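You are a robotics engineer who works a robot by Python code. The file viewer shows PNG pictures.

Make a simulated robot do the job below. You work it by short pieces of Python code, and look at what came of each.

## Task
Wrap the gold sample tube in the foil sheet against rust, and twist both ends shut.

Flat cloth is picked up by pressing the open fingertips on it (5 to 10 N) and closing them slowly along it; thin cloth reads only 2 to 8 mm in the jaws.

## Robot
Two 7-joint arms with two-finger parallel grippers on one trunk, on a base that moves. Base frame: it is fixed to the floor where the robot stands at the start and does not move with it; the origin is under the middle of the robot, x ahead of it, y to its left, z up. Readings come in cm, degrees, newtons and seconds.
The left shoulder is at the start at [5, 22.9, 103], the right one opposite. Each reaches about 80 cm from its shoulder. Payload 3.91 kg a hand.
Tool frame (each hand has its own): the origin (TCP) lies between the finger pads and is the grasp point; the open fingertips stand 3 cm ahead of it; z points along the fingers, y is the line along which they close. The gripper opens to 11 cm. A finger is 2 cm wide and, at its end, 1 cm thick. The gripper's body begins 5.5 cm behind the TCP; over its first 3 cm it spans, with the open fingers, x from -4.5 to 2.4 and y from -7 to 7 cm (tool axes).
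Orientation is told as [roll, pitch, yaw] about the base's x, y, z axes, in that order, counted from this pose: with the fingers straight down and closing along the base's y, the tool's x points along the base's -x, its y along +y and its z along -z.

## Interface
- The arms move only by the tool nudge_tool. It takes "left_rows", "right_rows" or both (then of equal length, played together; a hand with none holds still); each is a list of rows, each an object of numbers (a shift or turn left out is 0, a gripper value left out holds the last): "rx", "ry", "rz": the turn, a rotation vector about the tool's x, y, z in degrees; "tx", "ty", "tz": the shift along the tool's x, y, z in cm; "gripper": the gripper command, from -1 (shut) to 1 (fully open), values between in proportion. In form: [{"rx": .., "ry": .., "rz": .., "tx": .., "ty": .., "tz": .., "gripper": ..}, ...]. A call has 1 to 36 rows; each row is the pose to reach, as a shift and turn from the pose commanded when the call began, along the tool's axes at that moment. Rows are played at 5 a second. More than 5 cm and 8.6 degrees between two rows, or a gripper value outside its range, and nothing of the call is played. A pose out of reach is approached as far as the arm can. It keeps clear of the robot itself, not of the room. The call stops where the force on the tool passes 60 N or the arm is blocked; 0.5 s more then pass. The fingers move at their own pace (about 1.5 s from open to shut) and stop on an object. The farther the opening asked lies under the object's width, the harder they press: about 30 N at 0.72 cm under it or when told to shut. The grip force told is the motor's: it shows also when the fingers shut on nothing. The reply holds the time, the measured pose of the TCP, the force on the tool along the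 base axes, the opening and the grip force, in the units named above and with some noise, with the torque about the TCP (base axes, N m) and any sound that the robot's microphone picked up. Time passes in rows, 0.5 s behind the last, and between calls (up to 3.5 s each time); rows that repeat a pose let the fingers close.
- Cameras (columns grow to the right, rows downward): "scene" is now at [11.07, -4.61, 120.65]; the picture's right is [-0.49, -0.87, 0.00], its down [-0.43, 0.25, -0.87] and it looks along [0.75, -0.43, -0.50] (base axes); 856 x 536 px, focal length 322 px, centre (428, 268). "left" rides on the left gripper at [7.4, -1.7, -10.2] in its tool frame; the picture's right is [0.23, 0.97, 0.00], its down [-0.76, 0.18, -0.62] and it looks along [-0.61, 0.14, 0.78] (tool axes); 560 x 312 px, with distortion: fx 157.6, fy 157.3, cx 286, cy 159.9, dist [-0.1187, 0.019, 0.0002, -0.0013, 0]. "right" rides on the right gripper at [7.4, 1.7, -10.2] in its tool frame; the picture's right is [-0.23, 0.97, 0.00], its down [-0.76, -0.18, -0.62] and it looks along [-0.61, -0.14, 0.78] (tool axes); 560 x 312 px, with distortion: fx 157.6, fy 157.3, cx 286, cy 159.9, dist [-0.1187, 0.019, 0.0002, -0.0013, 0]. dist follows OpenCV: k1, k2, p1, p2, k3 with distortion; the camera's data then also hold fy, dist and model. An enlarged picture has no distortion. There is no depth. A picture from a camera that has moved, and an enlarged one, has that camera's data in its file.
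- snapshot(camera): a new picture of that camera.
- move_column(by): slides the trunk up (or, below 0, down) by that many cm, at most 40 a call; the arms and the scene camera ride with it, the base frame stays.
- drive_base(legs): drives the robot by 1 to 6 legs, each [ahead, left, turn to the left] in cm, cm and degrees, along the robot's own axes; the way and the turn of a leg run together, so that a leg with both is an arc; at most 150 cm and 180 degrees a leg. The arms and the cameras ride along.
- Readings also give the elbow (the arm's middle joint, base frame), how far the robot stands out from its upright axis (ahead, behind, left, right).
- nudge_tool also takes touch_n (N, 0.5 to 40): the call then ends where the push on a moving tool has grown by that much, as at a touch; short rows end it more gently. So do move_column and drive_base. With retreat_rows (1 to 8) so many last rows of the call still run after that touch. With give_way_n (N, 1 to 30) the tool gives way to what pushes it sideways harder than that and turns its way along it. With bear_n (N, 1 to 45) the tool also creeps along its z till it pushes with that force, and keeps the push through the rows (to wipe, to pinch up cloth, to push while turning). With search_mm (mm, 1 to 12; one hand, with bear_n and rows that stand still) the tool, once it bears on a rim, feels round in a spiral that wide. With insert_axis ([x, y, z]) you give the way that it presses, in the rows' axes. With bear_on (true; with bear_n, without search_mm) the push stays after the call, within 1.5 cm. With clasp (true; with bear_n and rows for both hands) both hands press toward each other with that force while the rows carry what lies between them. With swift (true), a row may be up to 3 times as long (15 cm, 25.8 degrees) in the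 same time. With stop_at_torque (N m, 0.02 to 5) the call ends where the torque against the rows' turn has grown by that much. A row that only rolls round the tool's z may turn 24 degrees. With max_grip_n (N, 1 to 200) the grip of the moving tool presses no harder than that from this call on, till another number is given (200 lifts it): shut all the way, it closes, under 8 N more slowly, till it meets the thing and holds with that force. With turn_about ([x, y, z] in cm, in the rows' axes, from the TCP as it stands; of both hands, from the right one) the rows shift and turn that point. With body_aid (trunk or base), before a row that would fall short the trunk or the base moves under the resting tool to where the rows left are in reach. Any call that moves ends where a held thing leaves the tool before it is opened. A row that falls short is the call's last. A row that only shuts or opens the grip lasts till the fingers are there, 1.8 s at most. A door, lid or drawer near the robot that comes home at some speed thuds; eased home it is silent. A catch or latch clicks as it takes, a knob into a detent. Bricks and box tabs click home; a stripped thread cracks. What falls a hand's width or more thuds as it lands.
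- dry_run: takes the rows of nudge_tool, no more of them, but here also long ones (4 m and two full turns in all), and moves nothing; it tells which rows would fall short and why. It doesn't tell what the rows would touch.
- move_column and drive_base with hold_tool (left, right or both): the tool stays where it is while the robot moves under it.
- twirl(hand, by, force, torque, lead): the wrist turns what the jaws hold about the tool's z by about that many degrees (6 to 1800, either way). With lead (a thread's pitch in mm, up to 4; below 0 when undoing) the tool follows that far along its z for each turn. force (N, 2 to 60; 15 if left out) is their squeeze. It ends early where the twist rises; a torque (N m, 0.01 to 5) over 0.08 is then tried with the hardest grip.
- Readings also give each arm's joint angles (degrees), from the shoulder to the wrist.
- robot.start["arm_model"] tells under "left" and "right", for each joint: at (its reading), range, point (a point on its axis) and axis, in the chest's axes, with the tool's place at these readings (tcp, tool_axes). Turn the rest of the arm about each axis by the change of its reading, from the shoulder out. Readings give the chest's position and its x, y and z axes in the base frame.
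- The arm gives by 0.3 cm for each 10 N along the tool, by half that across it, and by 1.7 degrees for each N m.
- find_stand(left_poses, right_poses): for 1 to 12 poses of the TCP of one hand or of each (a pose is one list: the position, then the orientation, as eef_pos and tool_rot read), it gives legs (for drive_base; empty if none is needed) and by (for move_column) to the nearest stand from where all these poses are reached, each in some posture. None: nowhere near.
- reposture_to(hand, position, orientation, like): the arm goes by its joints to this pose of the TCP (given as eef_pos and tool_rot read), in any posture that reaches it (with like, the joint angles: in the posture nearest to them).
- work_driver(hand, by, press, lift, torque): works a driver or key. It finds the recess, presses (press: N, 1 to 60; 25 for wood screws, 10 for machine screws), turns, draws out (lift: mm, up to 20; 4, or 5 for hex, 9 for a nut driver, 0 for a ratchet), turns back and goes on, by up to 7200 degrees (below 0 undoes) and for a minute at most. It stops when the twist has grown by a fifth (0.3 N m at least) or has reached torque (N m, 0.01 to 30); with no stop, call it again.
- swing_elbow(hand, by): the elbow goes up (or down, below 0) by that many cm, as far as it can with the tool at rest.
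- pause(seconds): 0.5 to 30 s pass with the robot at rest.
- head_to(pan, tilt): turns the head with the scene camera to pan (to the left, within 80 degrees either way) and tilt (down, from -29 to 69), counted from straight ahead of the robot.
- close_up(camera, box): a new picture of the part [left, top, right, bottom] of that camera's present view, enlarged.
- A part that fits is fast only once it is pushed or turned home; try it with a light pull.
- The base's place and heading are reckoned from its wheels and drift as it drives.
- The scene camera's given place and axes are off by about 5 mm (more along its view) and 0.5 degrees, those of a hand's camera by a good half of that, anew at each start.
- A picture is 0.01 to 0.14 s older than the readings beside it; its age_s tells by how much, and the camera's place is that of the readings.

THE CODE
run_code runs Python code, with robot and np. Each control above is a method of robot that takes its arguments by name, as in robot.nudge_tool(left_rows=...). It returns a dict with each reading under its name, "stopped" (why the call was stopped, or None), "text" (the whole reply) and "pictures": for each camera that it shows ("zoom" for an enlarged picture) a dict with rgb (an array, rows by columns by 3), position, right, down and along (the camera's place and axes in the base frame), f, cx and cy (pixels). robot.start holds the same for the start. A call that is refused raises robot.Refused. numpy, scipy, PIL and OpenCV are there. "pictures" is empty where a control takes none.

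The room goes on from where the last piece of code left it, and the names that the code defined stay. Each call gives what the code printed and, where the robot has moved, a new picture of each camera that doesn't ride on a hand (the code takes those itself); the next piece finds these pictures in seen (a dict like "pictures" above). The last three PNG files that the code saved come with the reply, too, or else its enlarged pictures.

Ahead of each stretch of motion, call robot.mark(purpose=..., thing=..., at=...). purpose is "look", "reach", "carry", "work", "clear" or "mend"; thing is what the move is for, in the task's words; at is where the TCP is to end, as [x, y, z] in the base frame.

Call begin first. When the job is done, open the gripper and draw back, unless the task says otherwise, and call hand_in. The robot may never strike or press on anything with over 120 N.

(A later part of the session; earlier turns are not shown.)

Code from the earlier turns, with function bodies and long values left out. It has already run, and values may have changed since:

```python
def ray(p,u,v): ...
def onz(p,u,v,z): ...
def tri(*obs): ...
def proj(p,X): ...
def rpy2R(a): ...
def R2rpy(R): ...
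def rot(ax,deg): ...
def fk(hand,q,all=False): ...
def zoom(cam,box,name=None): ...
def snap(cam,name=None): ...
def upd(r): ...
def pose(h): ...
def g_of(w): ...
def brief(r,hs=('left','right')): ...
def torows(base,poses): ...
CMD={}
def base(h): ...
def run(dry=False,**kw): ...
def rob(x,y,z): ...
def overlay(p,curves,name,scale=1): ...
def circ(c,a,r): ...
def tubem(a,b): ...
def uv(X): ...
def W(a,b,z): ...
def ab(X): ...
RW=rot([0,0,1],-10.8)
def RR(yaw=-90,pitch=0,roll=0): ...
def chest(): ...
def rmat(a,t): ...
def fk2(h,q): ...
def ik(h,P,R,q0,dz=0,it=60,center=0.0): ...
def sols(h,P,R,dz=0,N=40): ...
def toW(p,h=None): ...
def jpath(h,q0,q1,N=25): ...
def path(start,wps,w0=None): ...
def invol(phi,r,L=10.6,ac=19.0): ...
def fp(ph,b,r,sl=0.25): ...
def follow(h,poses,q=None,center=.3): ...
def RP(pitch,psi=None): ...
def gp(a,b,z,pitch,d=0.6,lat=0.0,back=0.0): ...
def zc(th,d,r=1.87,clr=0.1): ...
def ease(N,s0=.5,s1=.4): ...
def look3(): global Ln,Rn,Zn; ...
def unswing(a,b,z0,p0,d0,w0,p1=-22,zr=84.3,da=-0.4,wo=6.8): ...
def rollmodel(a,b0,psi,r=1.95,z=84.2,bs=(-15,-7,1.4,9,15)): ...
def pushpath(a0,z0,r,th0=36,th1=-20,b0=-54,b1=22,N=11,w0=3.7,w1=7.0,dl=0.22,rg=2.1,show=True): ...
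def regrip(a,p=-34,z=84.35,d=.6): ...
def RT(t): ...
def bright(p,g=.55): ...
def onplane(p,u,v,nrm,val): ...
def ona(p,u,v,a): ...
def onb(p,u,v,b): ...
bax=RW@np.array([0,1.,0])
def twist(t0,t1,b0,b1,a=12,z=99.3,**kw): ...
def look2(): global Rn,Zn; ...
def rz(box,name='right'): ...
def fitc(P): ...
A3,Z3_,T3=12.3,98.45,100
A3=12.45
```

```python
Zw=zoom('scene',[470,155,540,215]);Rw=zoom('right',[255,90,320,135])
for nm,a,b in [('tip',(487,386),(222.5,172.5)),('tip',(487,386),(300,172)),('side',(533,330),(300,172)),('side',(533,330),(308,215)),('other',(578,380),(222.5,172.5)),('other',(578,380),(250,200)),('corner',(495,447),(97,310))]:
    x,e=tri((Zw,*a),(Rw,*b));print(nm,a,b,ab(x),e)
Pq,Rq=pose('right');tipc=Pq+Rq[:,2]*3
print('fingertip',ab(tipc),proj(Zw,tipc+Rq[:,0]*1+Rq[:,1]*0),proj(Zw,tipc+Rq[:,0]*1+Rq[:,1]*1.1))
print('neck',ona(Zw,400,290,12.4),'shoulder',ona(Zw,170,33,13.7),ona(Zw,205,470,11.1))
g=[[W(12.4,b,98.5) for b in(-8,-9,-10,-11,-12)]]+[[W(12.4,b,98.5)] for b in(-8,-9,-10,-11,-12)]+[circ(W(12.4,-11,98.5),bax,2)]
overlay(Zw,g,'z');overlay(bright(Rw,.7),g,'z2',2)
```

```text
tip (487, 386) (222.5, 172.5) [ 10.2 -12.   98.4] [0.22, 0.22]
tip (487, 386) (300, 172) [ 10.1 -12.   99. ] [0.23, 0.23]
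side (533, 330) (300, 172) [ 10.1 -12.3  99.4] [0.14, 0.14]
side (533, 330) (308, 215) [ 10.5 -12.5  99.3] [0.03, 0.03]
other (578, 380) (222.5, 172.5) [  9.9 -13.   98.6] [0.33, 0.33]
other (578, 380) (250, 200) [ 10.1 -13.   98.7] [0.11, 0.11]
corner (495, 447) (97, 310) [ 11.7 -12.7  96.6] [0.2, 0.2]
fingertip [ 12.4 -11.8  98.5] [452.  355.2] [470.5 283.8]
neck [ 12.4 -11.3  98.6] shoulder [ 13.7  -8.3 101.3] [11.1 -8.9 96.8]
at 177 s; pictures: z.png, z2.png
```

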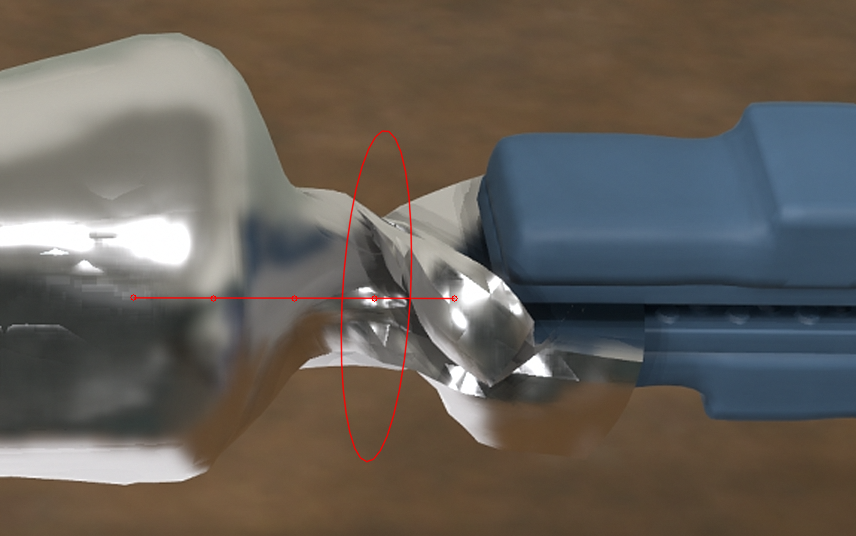

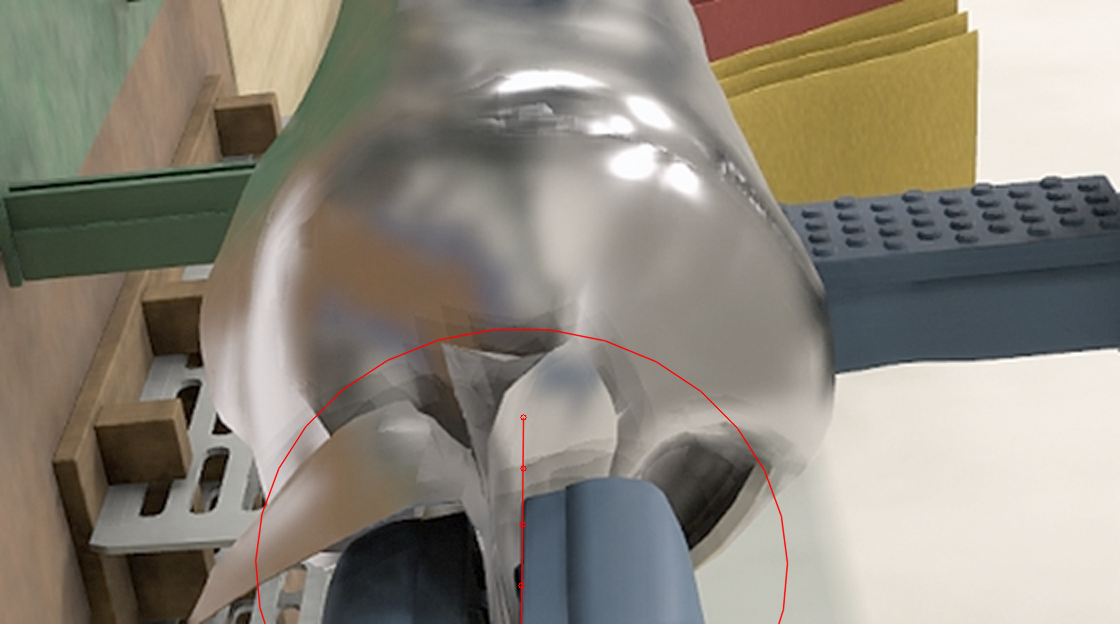

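```python
robot.mark(purpose='mend',thing='loose wing of the foil end',at=list(W(10.3,-13.9,98.7)))
PLk,RLk=base('left')
seq=[(-14.8,0),(-14.7,.6),(-14.7,.95),(-15.2,.95),(-16.3,.95),(-17.7,1.2),(-18.8,2.5)]
r=run(left=[(PLk,RLk,0)]*len(seq),right=[(W(A3,b,Z3_),RT(262),w) for b,w in seq],max_grip_n=25)
PRk,RRk=base('right')
def rollrows(tot,N,w): return [dict(rz=float(tot*s),gripper=g_of(w)) for s in ease(N,.8,.7)]
rows=rollrows(-355,18,4.5);print(np.diff([0]+[q['rz'] for q in rows]).min())
print(robot.dry_run(right_rows=rows)['text'])
Zn=zoom('scene',[460,150,540,215],'z');Rn=rz([255,85,320,140])
```

```text
t 178.9 stopped None
left [85.46, 63.79, 101.14] [0.1, 0.4, -100.8] F [0.4, -0.3, -3.1] T [0.0, -0.01, 0.0] w 3.68 gf 22.9 q [116.5, 18.8, -92.1, 91.4, 115.1, -96.0, -16.7] el [80.72, 93.24, 116.14]
right [82.51, 45.48, 98.5] [90.1, -7.6, -11.3] F [0.1, -1.1, 0.5] T [-0.04, -0.04, -0.04] w 2.52 gf 0.0 q [101.9, 68.3, -112.7, 107.1, 10.6, 52.7, 156.6] el [51.83, 14.99, 104.85]
  > left joints allow a turn about the tool's z of: [160.0, -220.0]
  > right joints allow a turn about the tool's z of: [30.0, -360.0]
-22.21184842249653
every row is in reach
at 179 s; pictures: scene, z.png, right.png
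```

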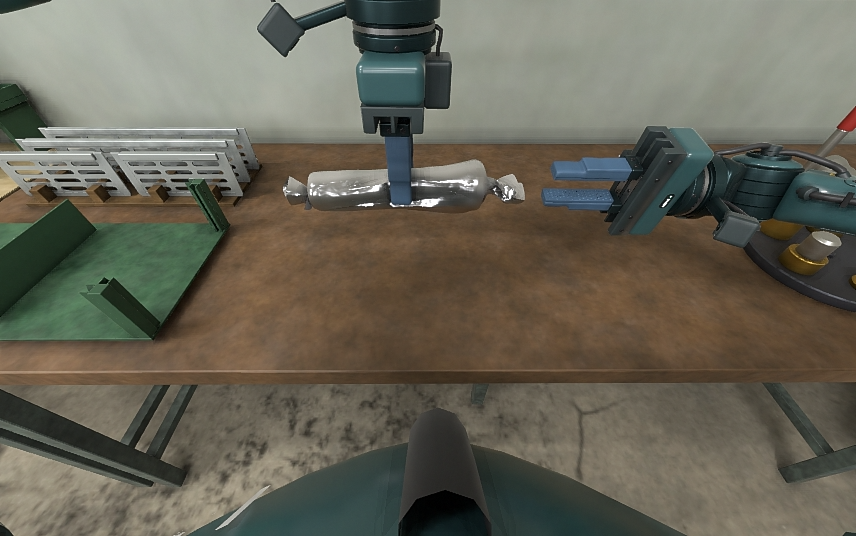

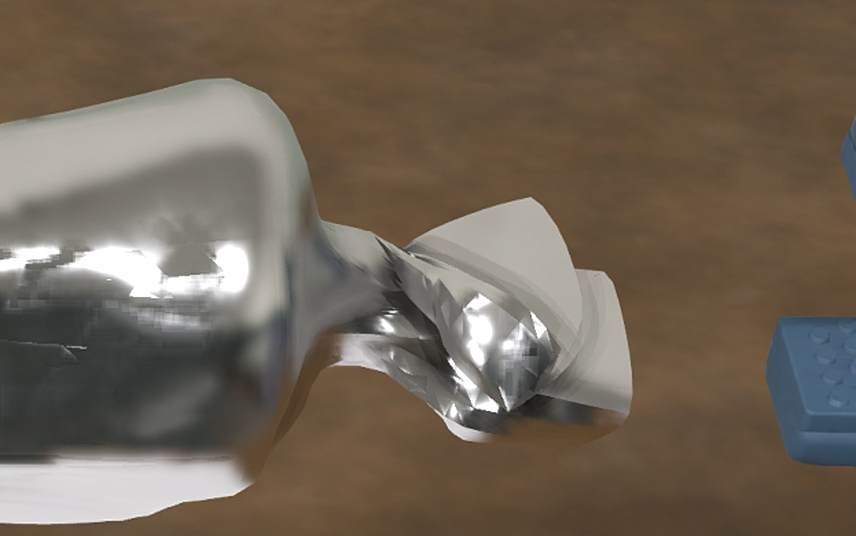

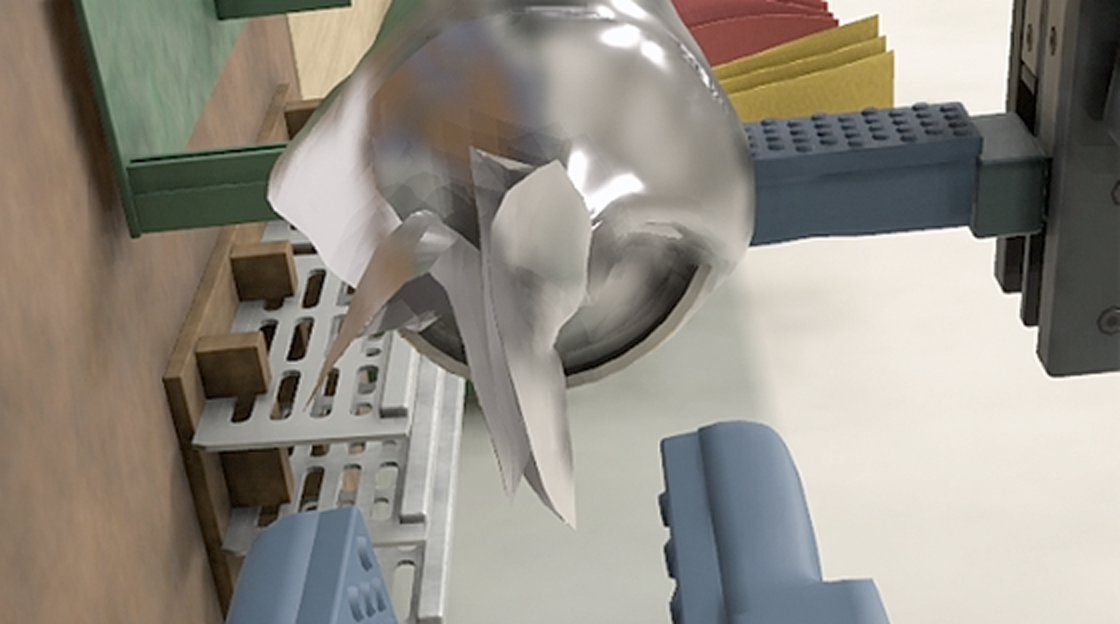

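```python
r=upd(robot.nudge_tool(right_rows=rollrows(-175,9,3.5)));CMD['right']=(PRk,RRk@rot([0,0,1],-175))
Rf=rz([250,75,320,140],'z')
r=upd(robot.nudge_tool(right_rows=rollrows(-180,9,4.5)));CMD['right']=(PRk,RRk@rot([0,0,1],-355));brief(r,('right',))
Zn=zoom('scene',[460,150,540,215],'z2');Rn=rz([255,85,320,140])
for nm,a,b in [('tip',(505,412),(236,74)),('tip2',(553,350),(279,80)),('endcorner',(606,272),(256,248)),('farcorner',(531,198),(288,264))]:
    x,e=tri((Zn,*a),(Rn,*b));print(nm,a,b,ab(x),e)
```

```text
t 183.5 stopped None
right [82.5, 45.44, 98.49] [90.3, -3.2, -11.0] F [-0.4, -0.3, -0.1] T [-0.03, -0.03, -0.02] w 4.54 gf 0.0 q [45.0, 61.9, -41.4, 106.9, -24.9, 56.0, -168.7] el [51.24, 16.85, 92.65]
  > right joints allow a turn about the tool's z of: [360.0, -30.0]
tip (505, 412) (236, 74) [ 10.  -11.7  98.4] [0.11, 0.11]
tip2 (553, 350) (279, 80) [ 10.1 -12.2  99.2] [0.13, 0.13]
endcorner (606, 272) (256, 248) [ 12.9 -13.5  98.4] [0.3, 0.3]
farcorner (531, 198) (288, 264) [ 13.9 -12.6  99. ] [0.33, 0.33]
at 183 s; pictures: scene, z.png, z2.png, right.png
```

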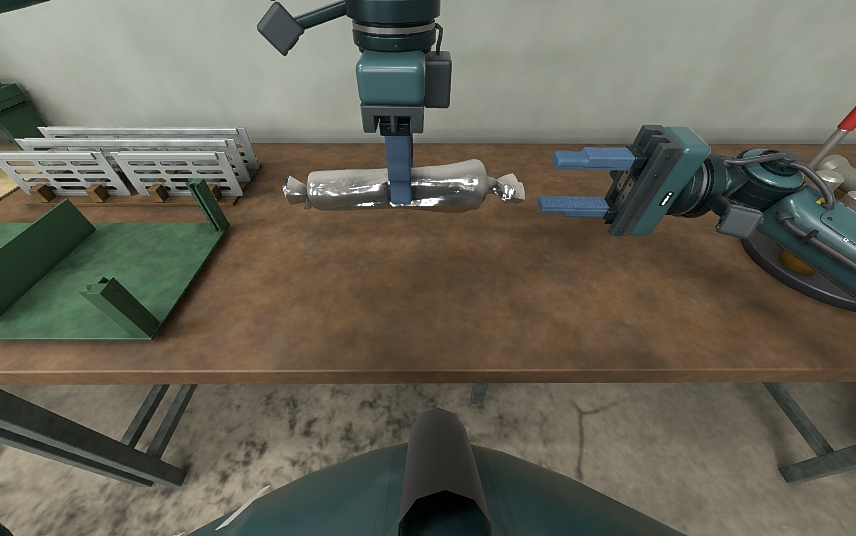

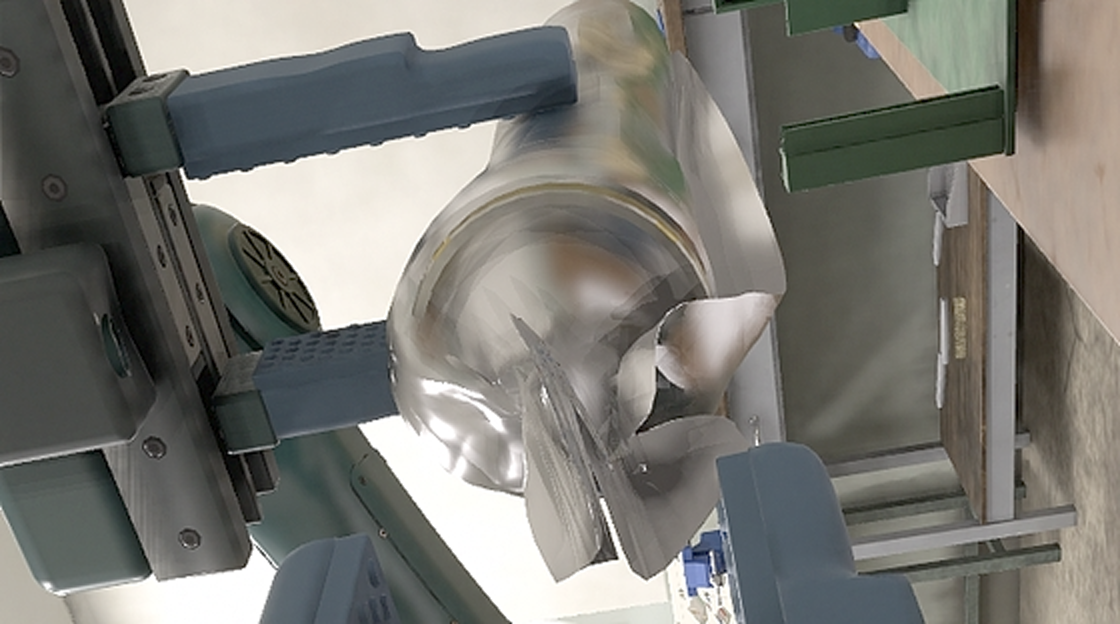

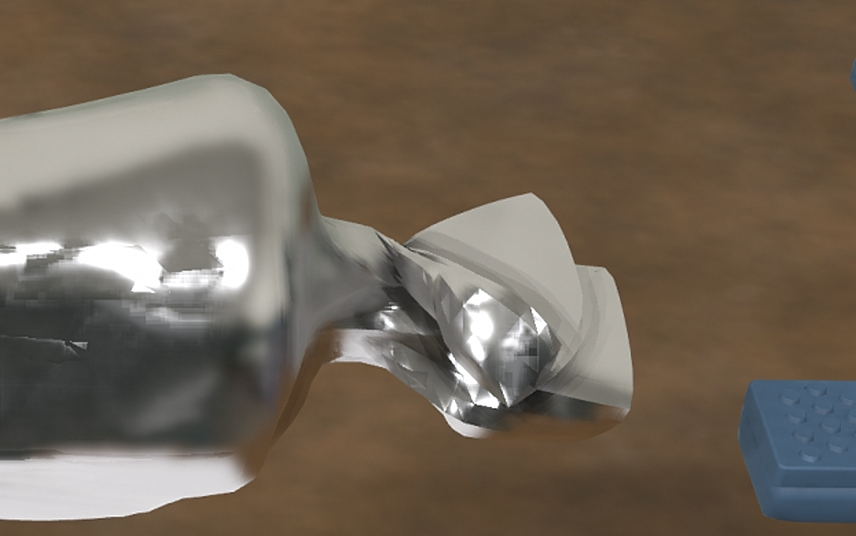

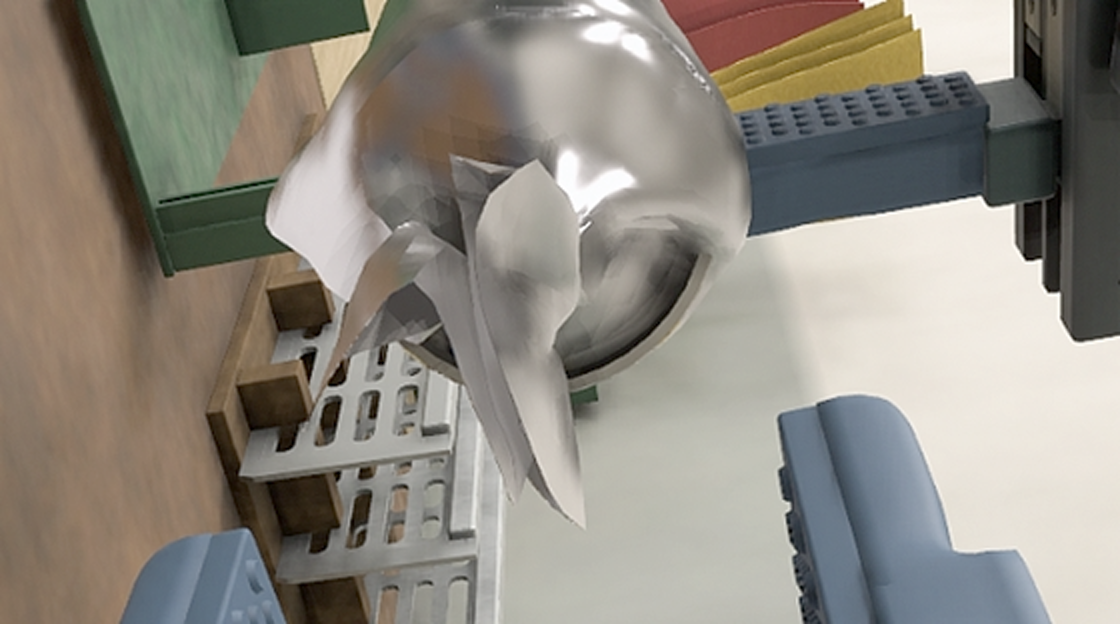

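```python
def orb(t,r_,b,w=0,ac=12.4,zc_=98.55): return (W(ac+r_*np.sin(np.radians(t)),b,zc_+r_*np.cos(np.radians(t))),RT(t),w)
pr=path(base('right'),[(4,orb(-93,2.15,-13.8)[0],RT(-93),4.3)],4.5)+[orb(-93,2.15,-13.8,w) for w in(3,1.9,.9,0,0)]
r=run(right=pr,max_grip_n=200)
zoom('scene',[460,140,560,215],'z2')
N=10
pr=[orb(-93+85*i/N,2.15-.25*i/N,-13.8-.9*i/N) for i in range(1,N+1)]
r=run(right=pr);print('left',r['left_eef_pos'],r['left_ft_force'],r['left_torque'],r['left_gripper_width'],ab(pose('right')[0]))
Zn=zoom('scene',[460,140,560,215],'z');Rn=rz([250,85,325,150])
```

```text
t 195.7 stopped None
right [81.34, 50.81, 98.66] [90.1, -2.6, -11.0] F [-0.2, 0.1, 0.3] T [-0.01, 0.0, -0.03] w 0.22 gf 11.9 q [40.7, 55.7, -36.9, 114.8, -36.5, 48.9, -158.4] el [52.44, 18.29, 89.98]
  > right joints allow a turn about the tool's z of: [360.0, -30.0]
t 198.2 stopped None
right [82.87, 49.63, 100.51] [92.4, 82.3, -8.3] F [-0.5, 4.4, 0.2] T [-0.01, 0.01, 0.05] w 0.22 gf 11.3 q [57.8, 61.1, -54.9, 110.5, -21.7, 47.3, -83.1] el [53.4, 16.55, 94.9]
  > right joints allow a turn about the tool's z of: [300.0, -120.0]
left [85.53, 63.85, 101.08] [0.0, -4.6, -2.3] [-0.18, -0.01, 0.19] 3.68 [ 12.1 -14.5 100.5]
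at 198 s; pictures: scene, z2.png, z.png, right.png
```

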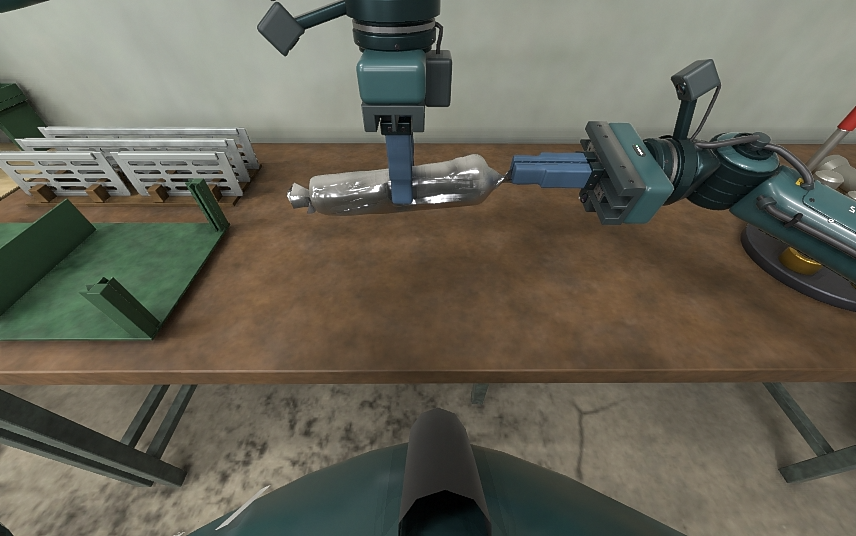

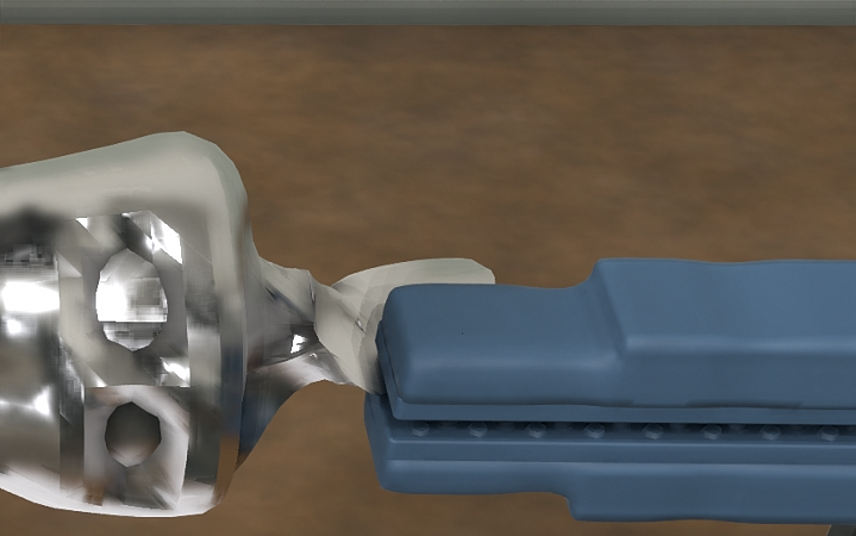

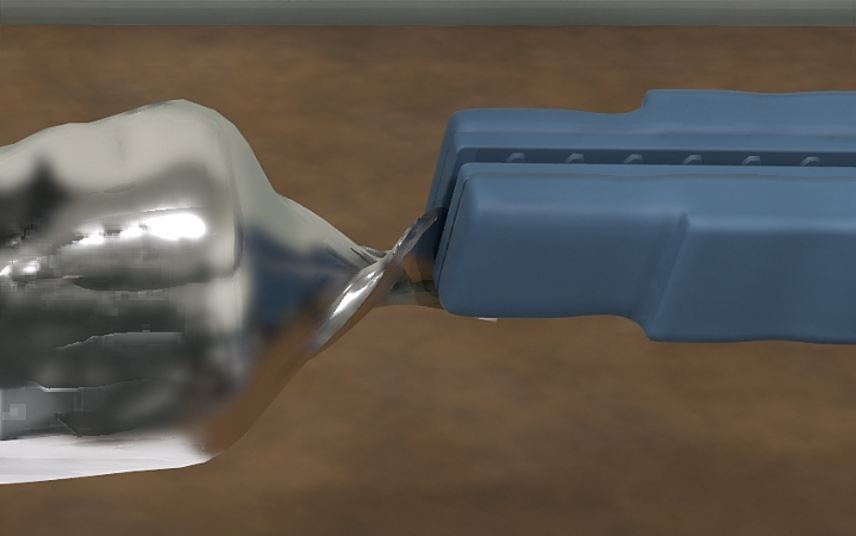

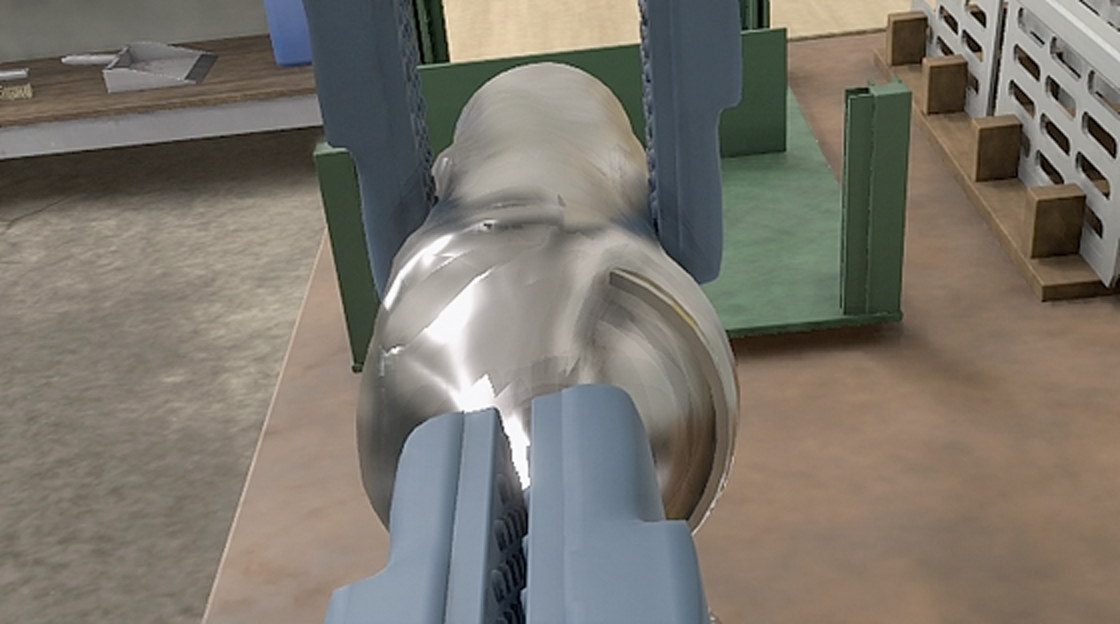

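```python
N=11
pr=[orb(-8+93*i/N,1.9+.2*i/N,-14.7+.1*i/N,zc_=98.55+.3*min(1,i/4)) for i in range(1,N+1)]
r=run(right=pr);print('left',r['left_eef_pos'],r['left_ft_force'],r['left_torque'],r['left_gripper_width'],ab(pose('right')[0]))
Zn=zoom('scene',[460,140,560,215],'z');Rn=rz([250,85,325,150])
```

```text
t 200.8 stopped None
right [85.28, 49.47, 99.24] [-90.2, 4.4, 169.2] F [-2.8, 3.8, 0.1] T [-0.01, -0.02, 0.1] w 0.21 gf 11.8 q [75.7, 61.2, -78.3, 104.9, -7.6, 47.0, -3.1] el [55.18, 16.46, 99.08]
  > right joints allow a turn about the tool's z of: [210.0, -210.0]
left [85.62, 63.72, 101.07] [3.3, -3.1, -3.5] [-0.1, -0.06, 0.3] 3.68 [ 14.5 -14.2  99.2]
at 201 s; pictures: scene, z.png, right.png
```

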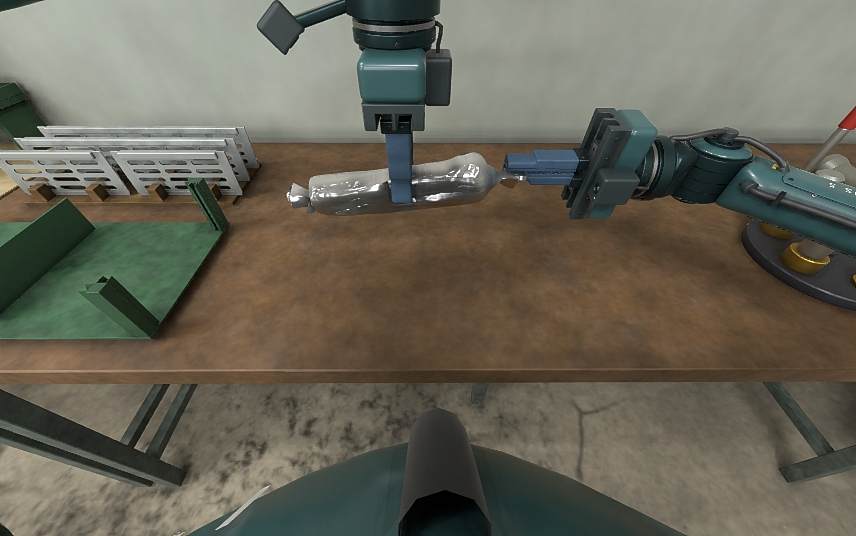

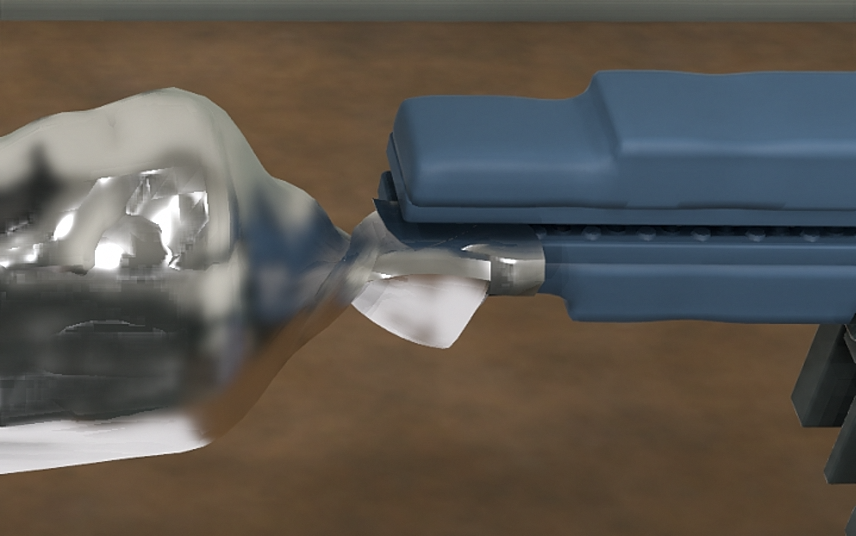

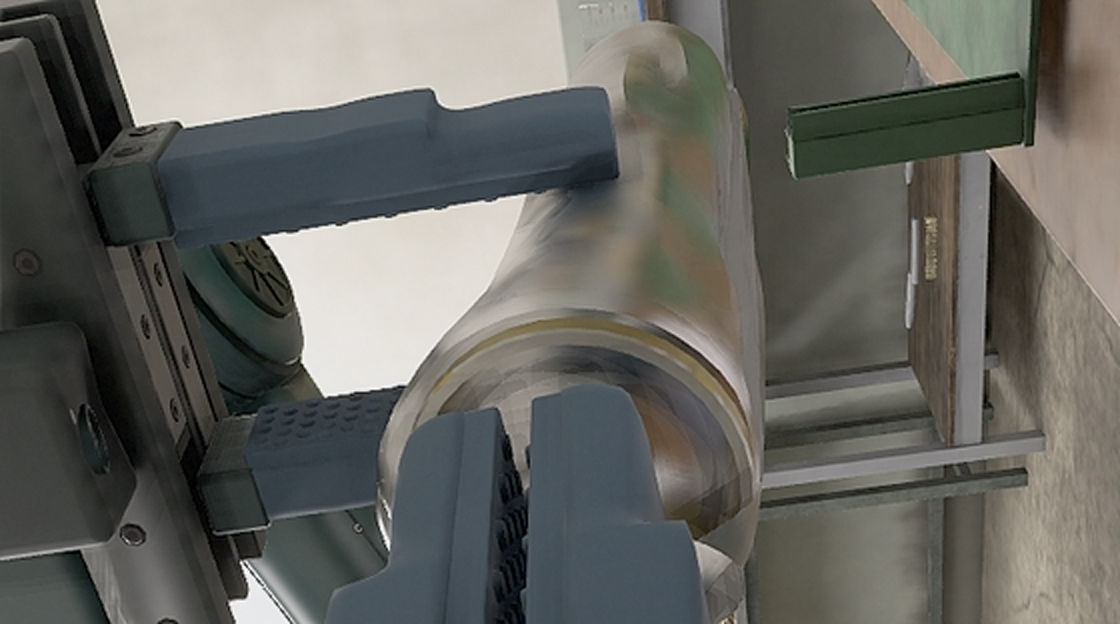

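```python
C0=W(12,0,99.0)
def tilt(P,R,ang,C1):
    Q=RW@rot([1,0,0],ang)@RW.T;return C1+Q@(P-C0),Q@R
PL0,RL0=base('left')
PR0,RR0,_=orb(60,1.3,-14.5,ac=12.1,zc_=99.3)
for dz in (0,):
  for C1 in (W(12,0,98.5),W(12,-5,98.5)):
    print('C1',ab(C1))
    follow('left',[tilt(PL0,RL0,-a_,C0+(C1-C0)*a_/85) for a_ in (30,60,85)])
    follow('right',[tilt(PR0,RR0,-a_,C0+(C1-C0)*a_/85) for a_ in (30,60,75,85)])
N=14;es=ease(N,.5,.4);C1=W(12,-4,98.5)
pl=[(*tilt(PL0,RL0,-85*s,C0+(C1-C0)*s),0) for s in es];pr=[(*tilt(PR0,RR0,-85*s,C0+(C1-C0)*s),0) for s in es]
run(dry=True,left=pl,right=pr);
```

```text
C1 [12.   0.  98.5]
[ 12.    1.  100.6] [103.   37.1 -79.9 103.6 115.3 -76.6 -20.7] err 0.0 margin 38 [ 30.2  40.  108.9]
[12.   1.8 99.7] [ 76.2  48.1 -60.6 111.2 118.3 -58.5 -32.8] err 0.0 margin 33 [26.6 44.8 98.5]
[12.   2.  98.7] [ 43.5  41.1 -34.  112.4 120.9 -53.6 -47.5] err 0.0 margin 32 [22.8 42.4 86.4]
[ 13.2 -12.1 106.9] [103.4  54.1 -82.  103.9 -39.2  58.8  16.6] err 0.0 margin 40 [ 24.2 -46.8 107.6]
[ 13.2  -6.4 111.7] [122.6  30.1 -88.7  86.8 -47.9  81.6  33. ] err 0.0 margin 33 [ 28.4 -36.7 117.8]
[ 13.2  -2.8 112.8] [131.   15.1 -97.   74.  -45.6  91.1  32.4] err 0.0 margin 24 [ 28.1 -29.  122.5]
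[ 13.2  -0.3 113. ] [ 135.     3.9 -103.4   63.8  -43.    97.6   29.8] err 0.0 margin 17 [ 27.3 -23.1 124.4]
C1 [12.  -5.  98.5]
[ 12.   -0.7 100.6] [103.   34.2 -79.9 102.5 114.3 -75.9 -18.9] err 0.0 margin 39 [ 31.   38.7 109.1]
[12.  -1.8 99.7] [ 78.3  42.7 -63.3 110.5 114.2 -55.7 -28.3] err 0.0 margin 33 [28.7 42.6 98.8]
[12.  -3.  98.7] [ 49.2  36.6 -42.8 112.  115.7 -46.8 -43.6] err 0.0 margin 32 [25.4 40.3 87.1]
[ 13.2 -13.8 106.9] [102.9  56.3 -81.3 103.5 -38.2  61.   14.9] err 0.0 margin 40 [ 23.3 -47.6 107.3]
[ 13.2 -10.  111.7] [122.9  35.3 -89.1  88.6 -47.3  83.7  30.4] err 0.0 margin 31 [ 27.2 -39.2 117.2]
[ 13.2  -7.2 112.8] [131.8  22.  -98.1  78.7 -45.6  92.2  30.1] err 0.0 margin 23 [ 27.2 -32.7 122.2]
[ 13.2  -5.3 113. ] [ 136.2   12.4 -104.5   71.5  -43.7   97.4   28.3] err 0.0 margin 18 [ 26.6 -27.7 124.6]
every row is in reach
at 201 s; pictures: scene
```

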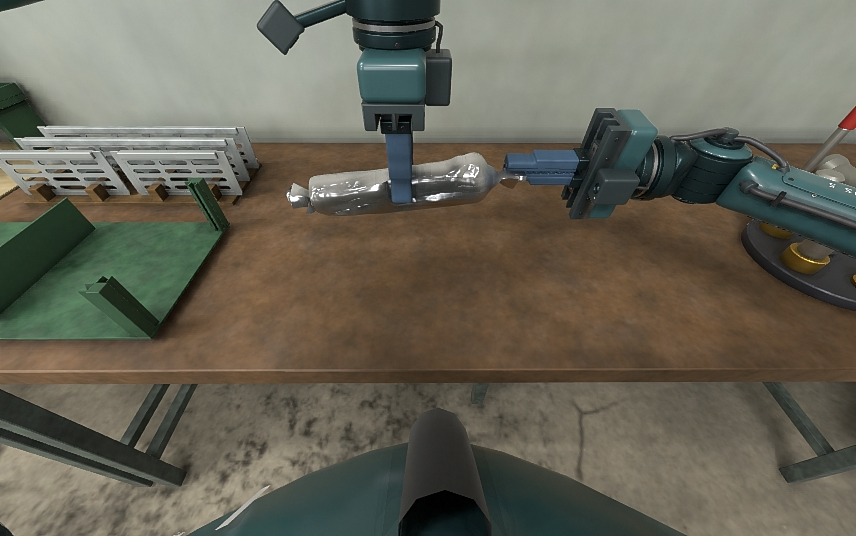

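```python
robot.mark(purpose='mend',thing='wrapped tube, stood upright to settle in the foil',at=list(W(12,-3,113.5)))
cL,cR=base('left'),base('right');z0=pose('left')[0][2]
r=upd(robot.move_column(by=15));dz=pose('left')[0][2]-z0;print(dz,r['stopped'],r['chest position'])
up=np.array([0,0,dz]);CMD['left']=(cL[0]+up,cL[1]);CMD['right']=(cR[0]+up,cR[1])
C0=W(12,0,99.0)+up;C1=W(12,-5,98.0)+up
PL0,RL0=base('left')
def locR(k):
    P,R,_=orb(85-25*k,2.1-.8*k,-14.6+.15*k,ac=12.4-.3*k,zc_=98.85+.35*k);return P+up,R
N=15;es=ease(N,.5,.4);TA=84
pl=[(*tilt(PL0,RL0,-TA*s,C0+(C1-C0)*s),0) for s in es];pr=[(*tilt(*locR(min(1,(i+1)/6)),-TA*s,C0+(C1-C0)*s),0) for i,s in enumerate(es)]
d=run(dry=True,left=pl,right=pr)
if 'every row' in d['text']: r=run(left=pl,right=pr)
Rn=rz([250,85,325,150]);Zn=zoom('scene',[350,90,550,300],'z')
```

```text
14.970000000000013 None [43.54, 68.65, 117.8]
every row is in reach
t 206.6 stopped None
left [85.08, 60.99, 113.34] [0.5, -83.7, -101.1] F [0.9, -0.5, -2.4] T [0.04, -0.03, -0.02] w 3.69 gf 23.0 q [65.4, 45.5, -63.9, 112.0, 134.0, -34.8, -55.3] el [77.26, 106.64, 109.11]
right [85.97, 58.15, 127.6] [-5.6, 2.9, -161.4] F [0.0, -0.4, -0.8] T [0.0, 0.01, -0.02] w 0.21 gf 11.3 q [129.9, 14.5, -95.1, 72.5, -50.8, 100.5, 32.7] el [66.13, 35.03, 137.29]
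  > left joints allow a turn about the tool's z of: [130.0, -250.0]
  > right joints allow a turn about the tool's z of: [170.0, -210.0]
at 207 s; pictures: scene, right.png, z.png
```

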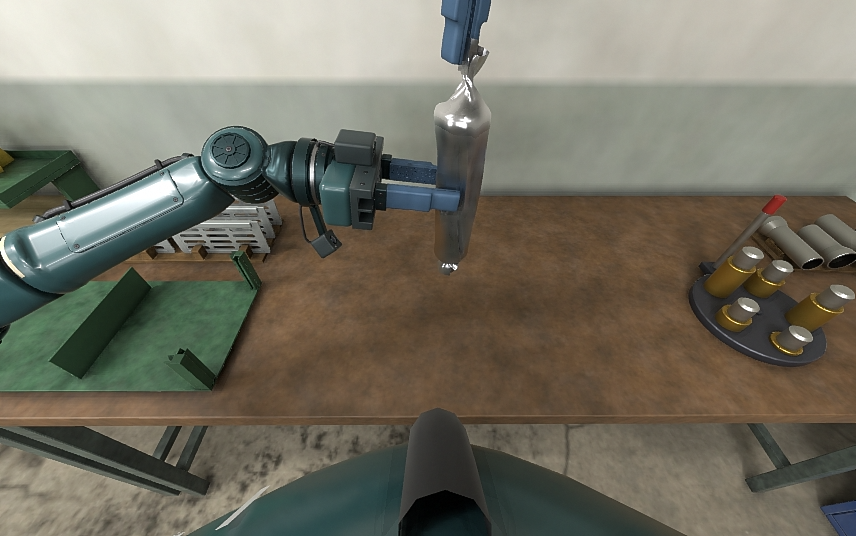

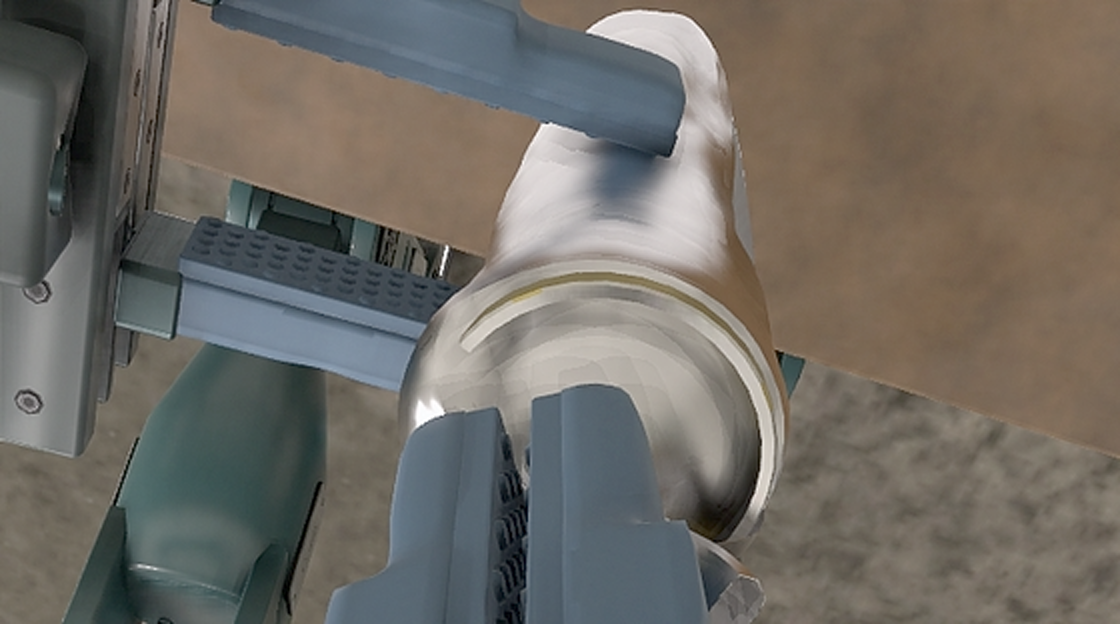

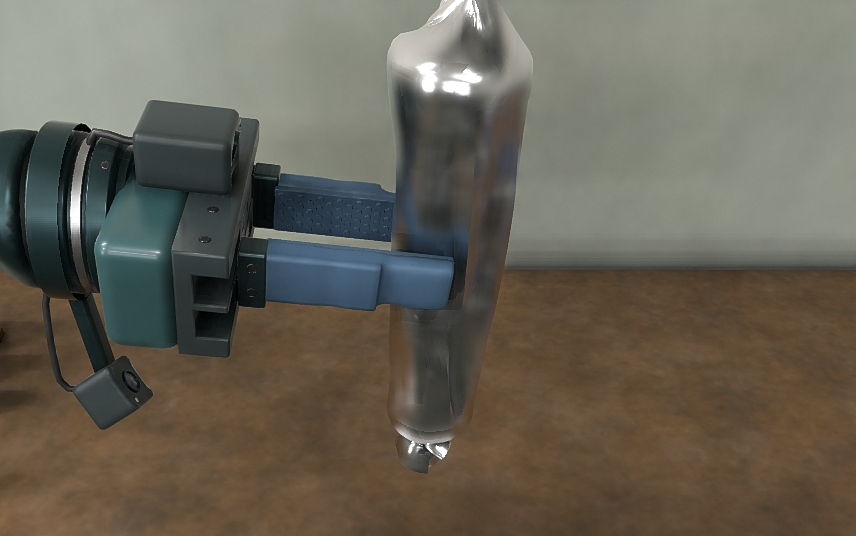

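```python
PLk,RLk=base('left');PRk,RRk=base('right')
ws=[4.1,4.6,4.9,4.9,4.9,4.9]
r=run(left=[(PLk+RLk[:,2]*.6*max(0,min(1,(i-1)/2)),RLk,w) for i,w in enumerate(ws)],right=[(PRk+[0,0,.3*min(1,(i+1)/2)],RRk,0) for i in range(6)])
Rn=rz([250,85,325,150]);Zn=zoom('scene',[380,30,540,300],'z')
```

```text
t 207.8 stopped None
left [84.78, 60.39, 113.2] [1.0, -84.3, -101.5] F [0.4, 0.0, 0.5] T [-0.03, 0.0, 0.02] w 4.88 gf 0.0 q [65.0, 44.5, -64.1, 111.9, 133.4, -34.0, -55.3] el [77.82, 106.25, 108.72]
right [85.88, 58.35, 127.96] [-5.6, 3.0, -161.3] F [-0.7, 0.2, -3.7] T [0.01, -0.04, -0.01] w 0.21 gf 11.3 q [130.1, 14.3, -94.9, 72.0, -50.7, 100.7, 32.6] el [66.45, 35.33, 137.07]
  > left joints allow a turn about the tool's z of: [130.0, -250.0]
  > right joints allow a turn about the tool's z of: [170.0, -210.0]
at 208 s; pictures: scene, right.png, z.png
```

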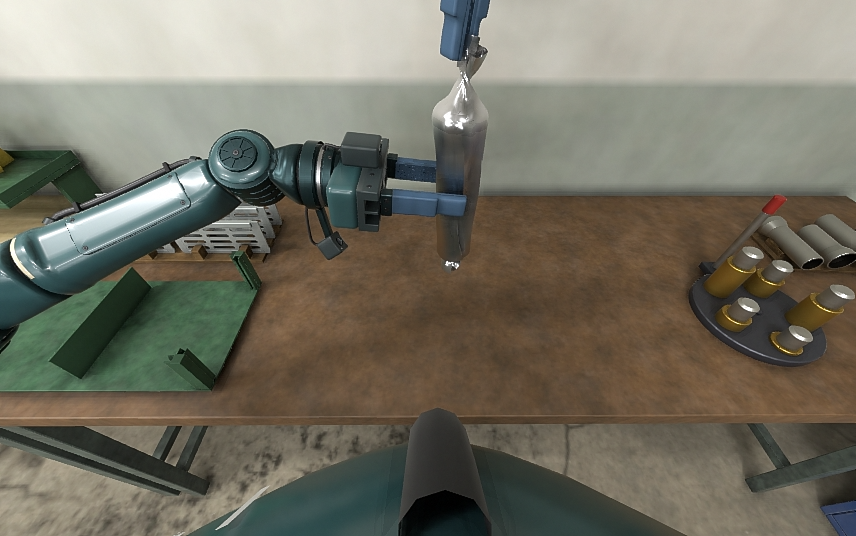

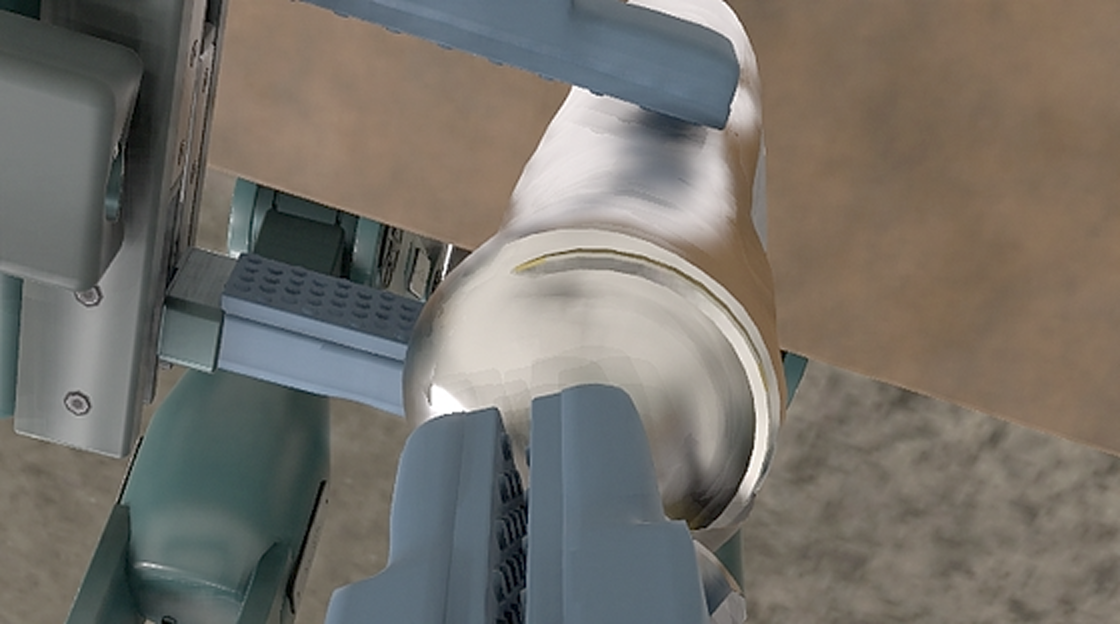

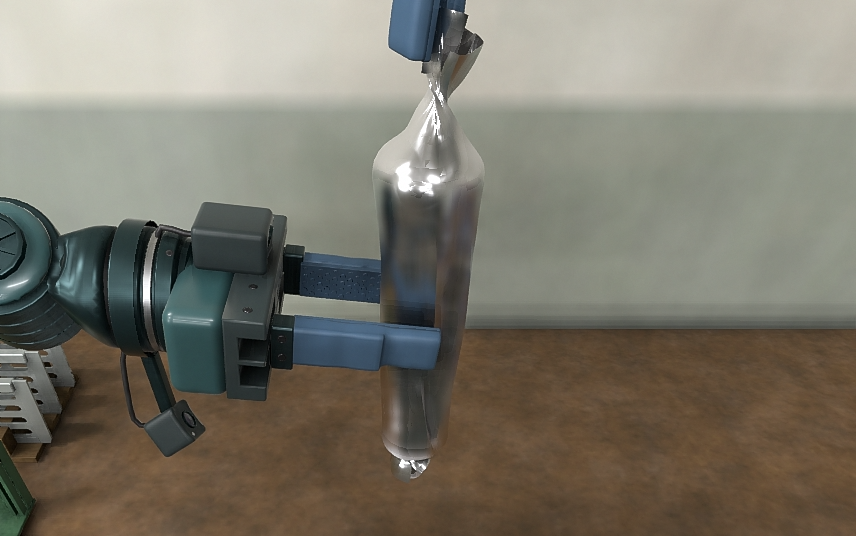

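```python
r=upd(robot.pause(seconds=3));brief(r)
Rn=rz([265,100,315,150]);Zn=zoom('scene',[380,30,540,300],'z')
```

```text
t 210.8 stopped None
left [84.79, 60.41, 113.2] [0.9, -84.3, -101.4] F [0.0, 0.1, -0.7] T [0.01, 0.02, 0.01] w 4.88 gf 0.0 q [65.0, 44.6, -64.1, 112.0, 133.5, -34.0, -55.3] el [77.82, 106.25, 108.72]
right [85.88, 58.34, 127.96] [-5.6, 3.0, -161.3] F [-0.3, -0.9, -2.8] T [-0.01, -0.04, -0.03] w 0.21 gf 11.3 q [130.1, 14.3, -94.9, 72.0, -50.7, 100.7, 32.6] el [66.45, 35.33, 137.07]
at 211 s; pictures: scene, right.png, z.png
```

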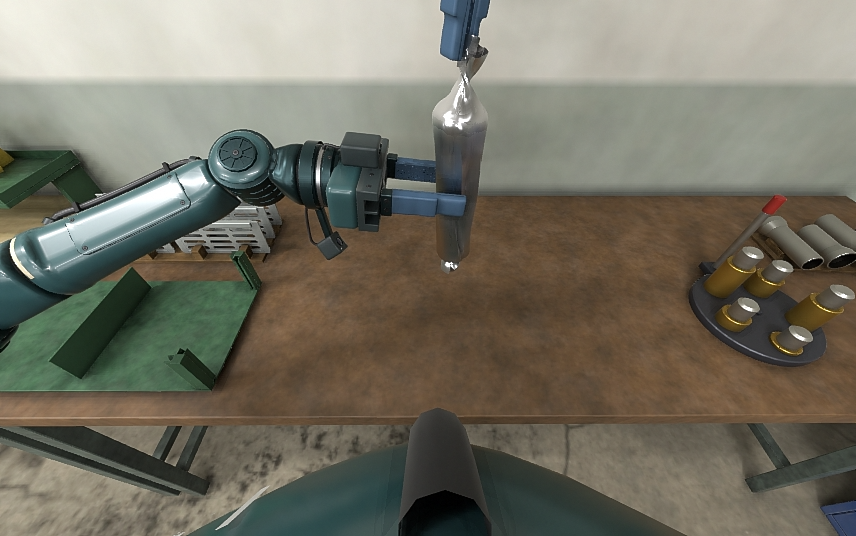

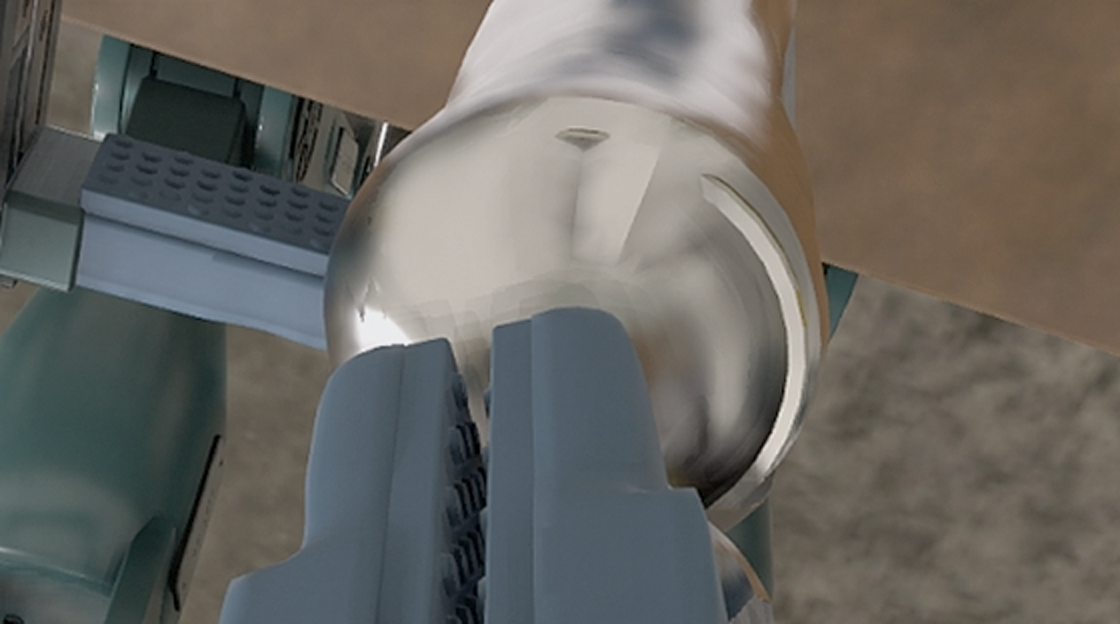

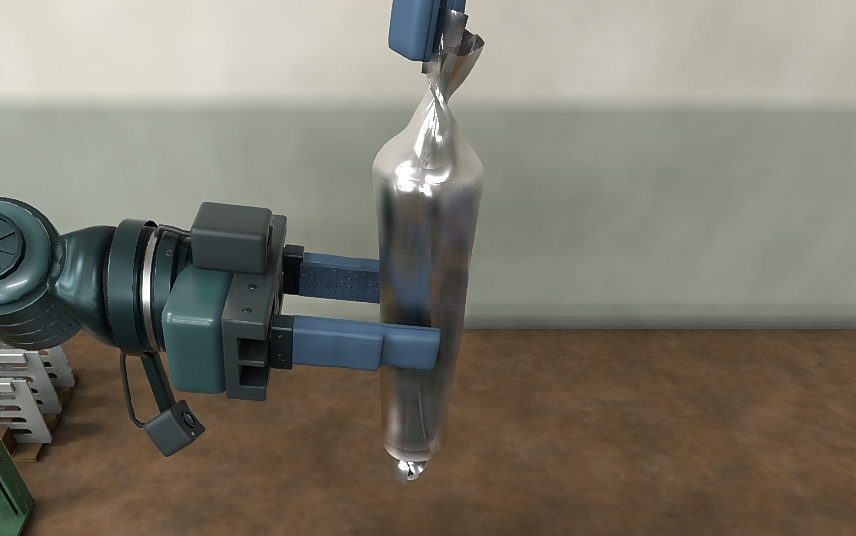

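```python
zoom('scene',[420,235,480,285],'z2')
r=upd(robot.pause(seconds=4))
Rn=rz([265,100,315,150]);Zn=zoom('scene',[420,235,480,285],'z')
```

```text
at 215 s; pictures: scene, z2.png, right.png, z.png
```

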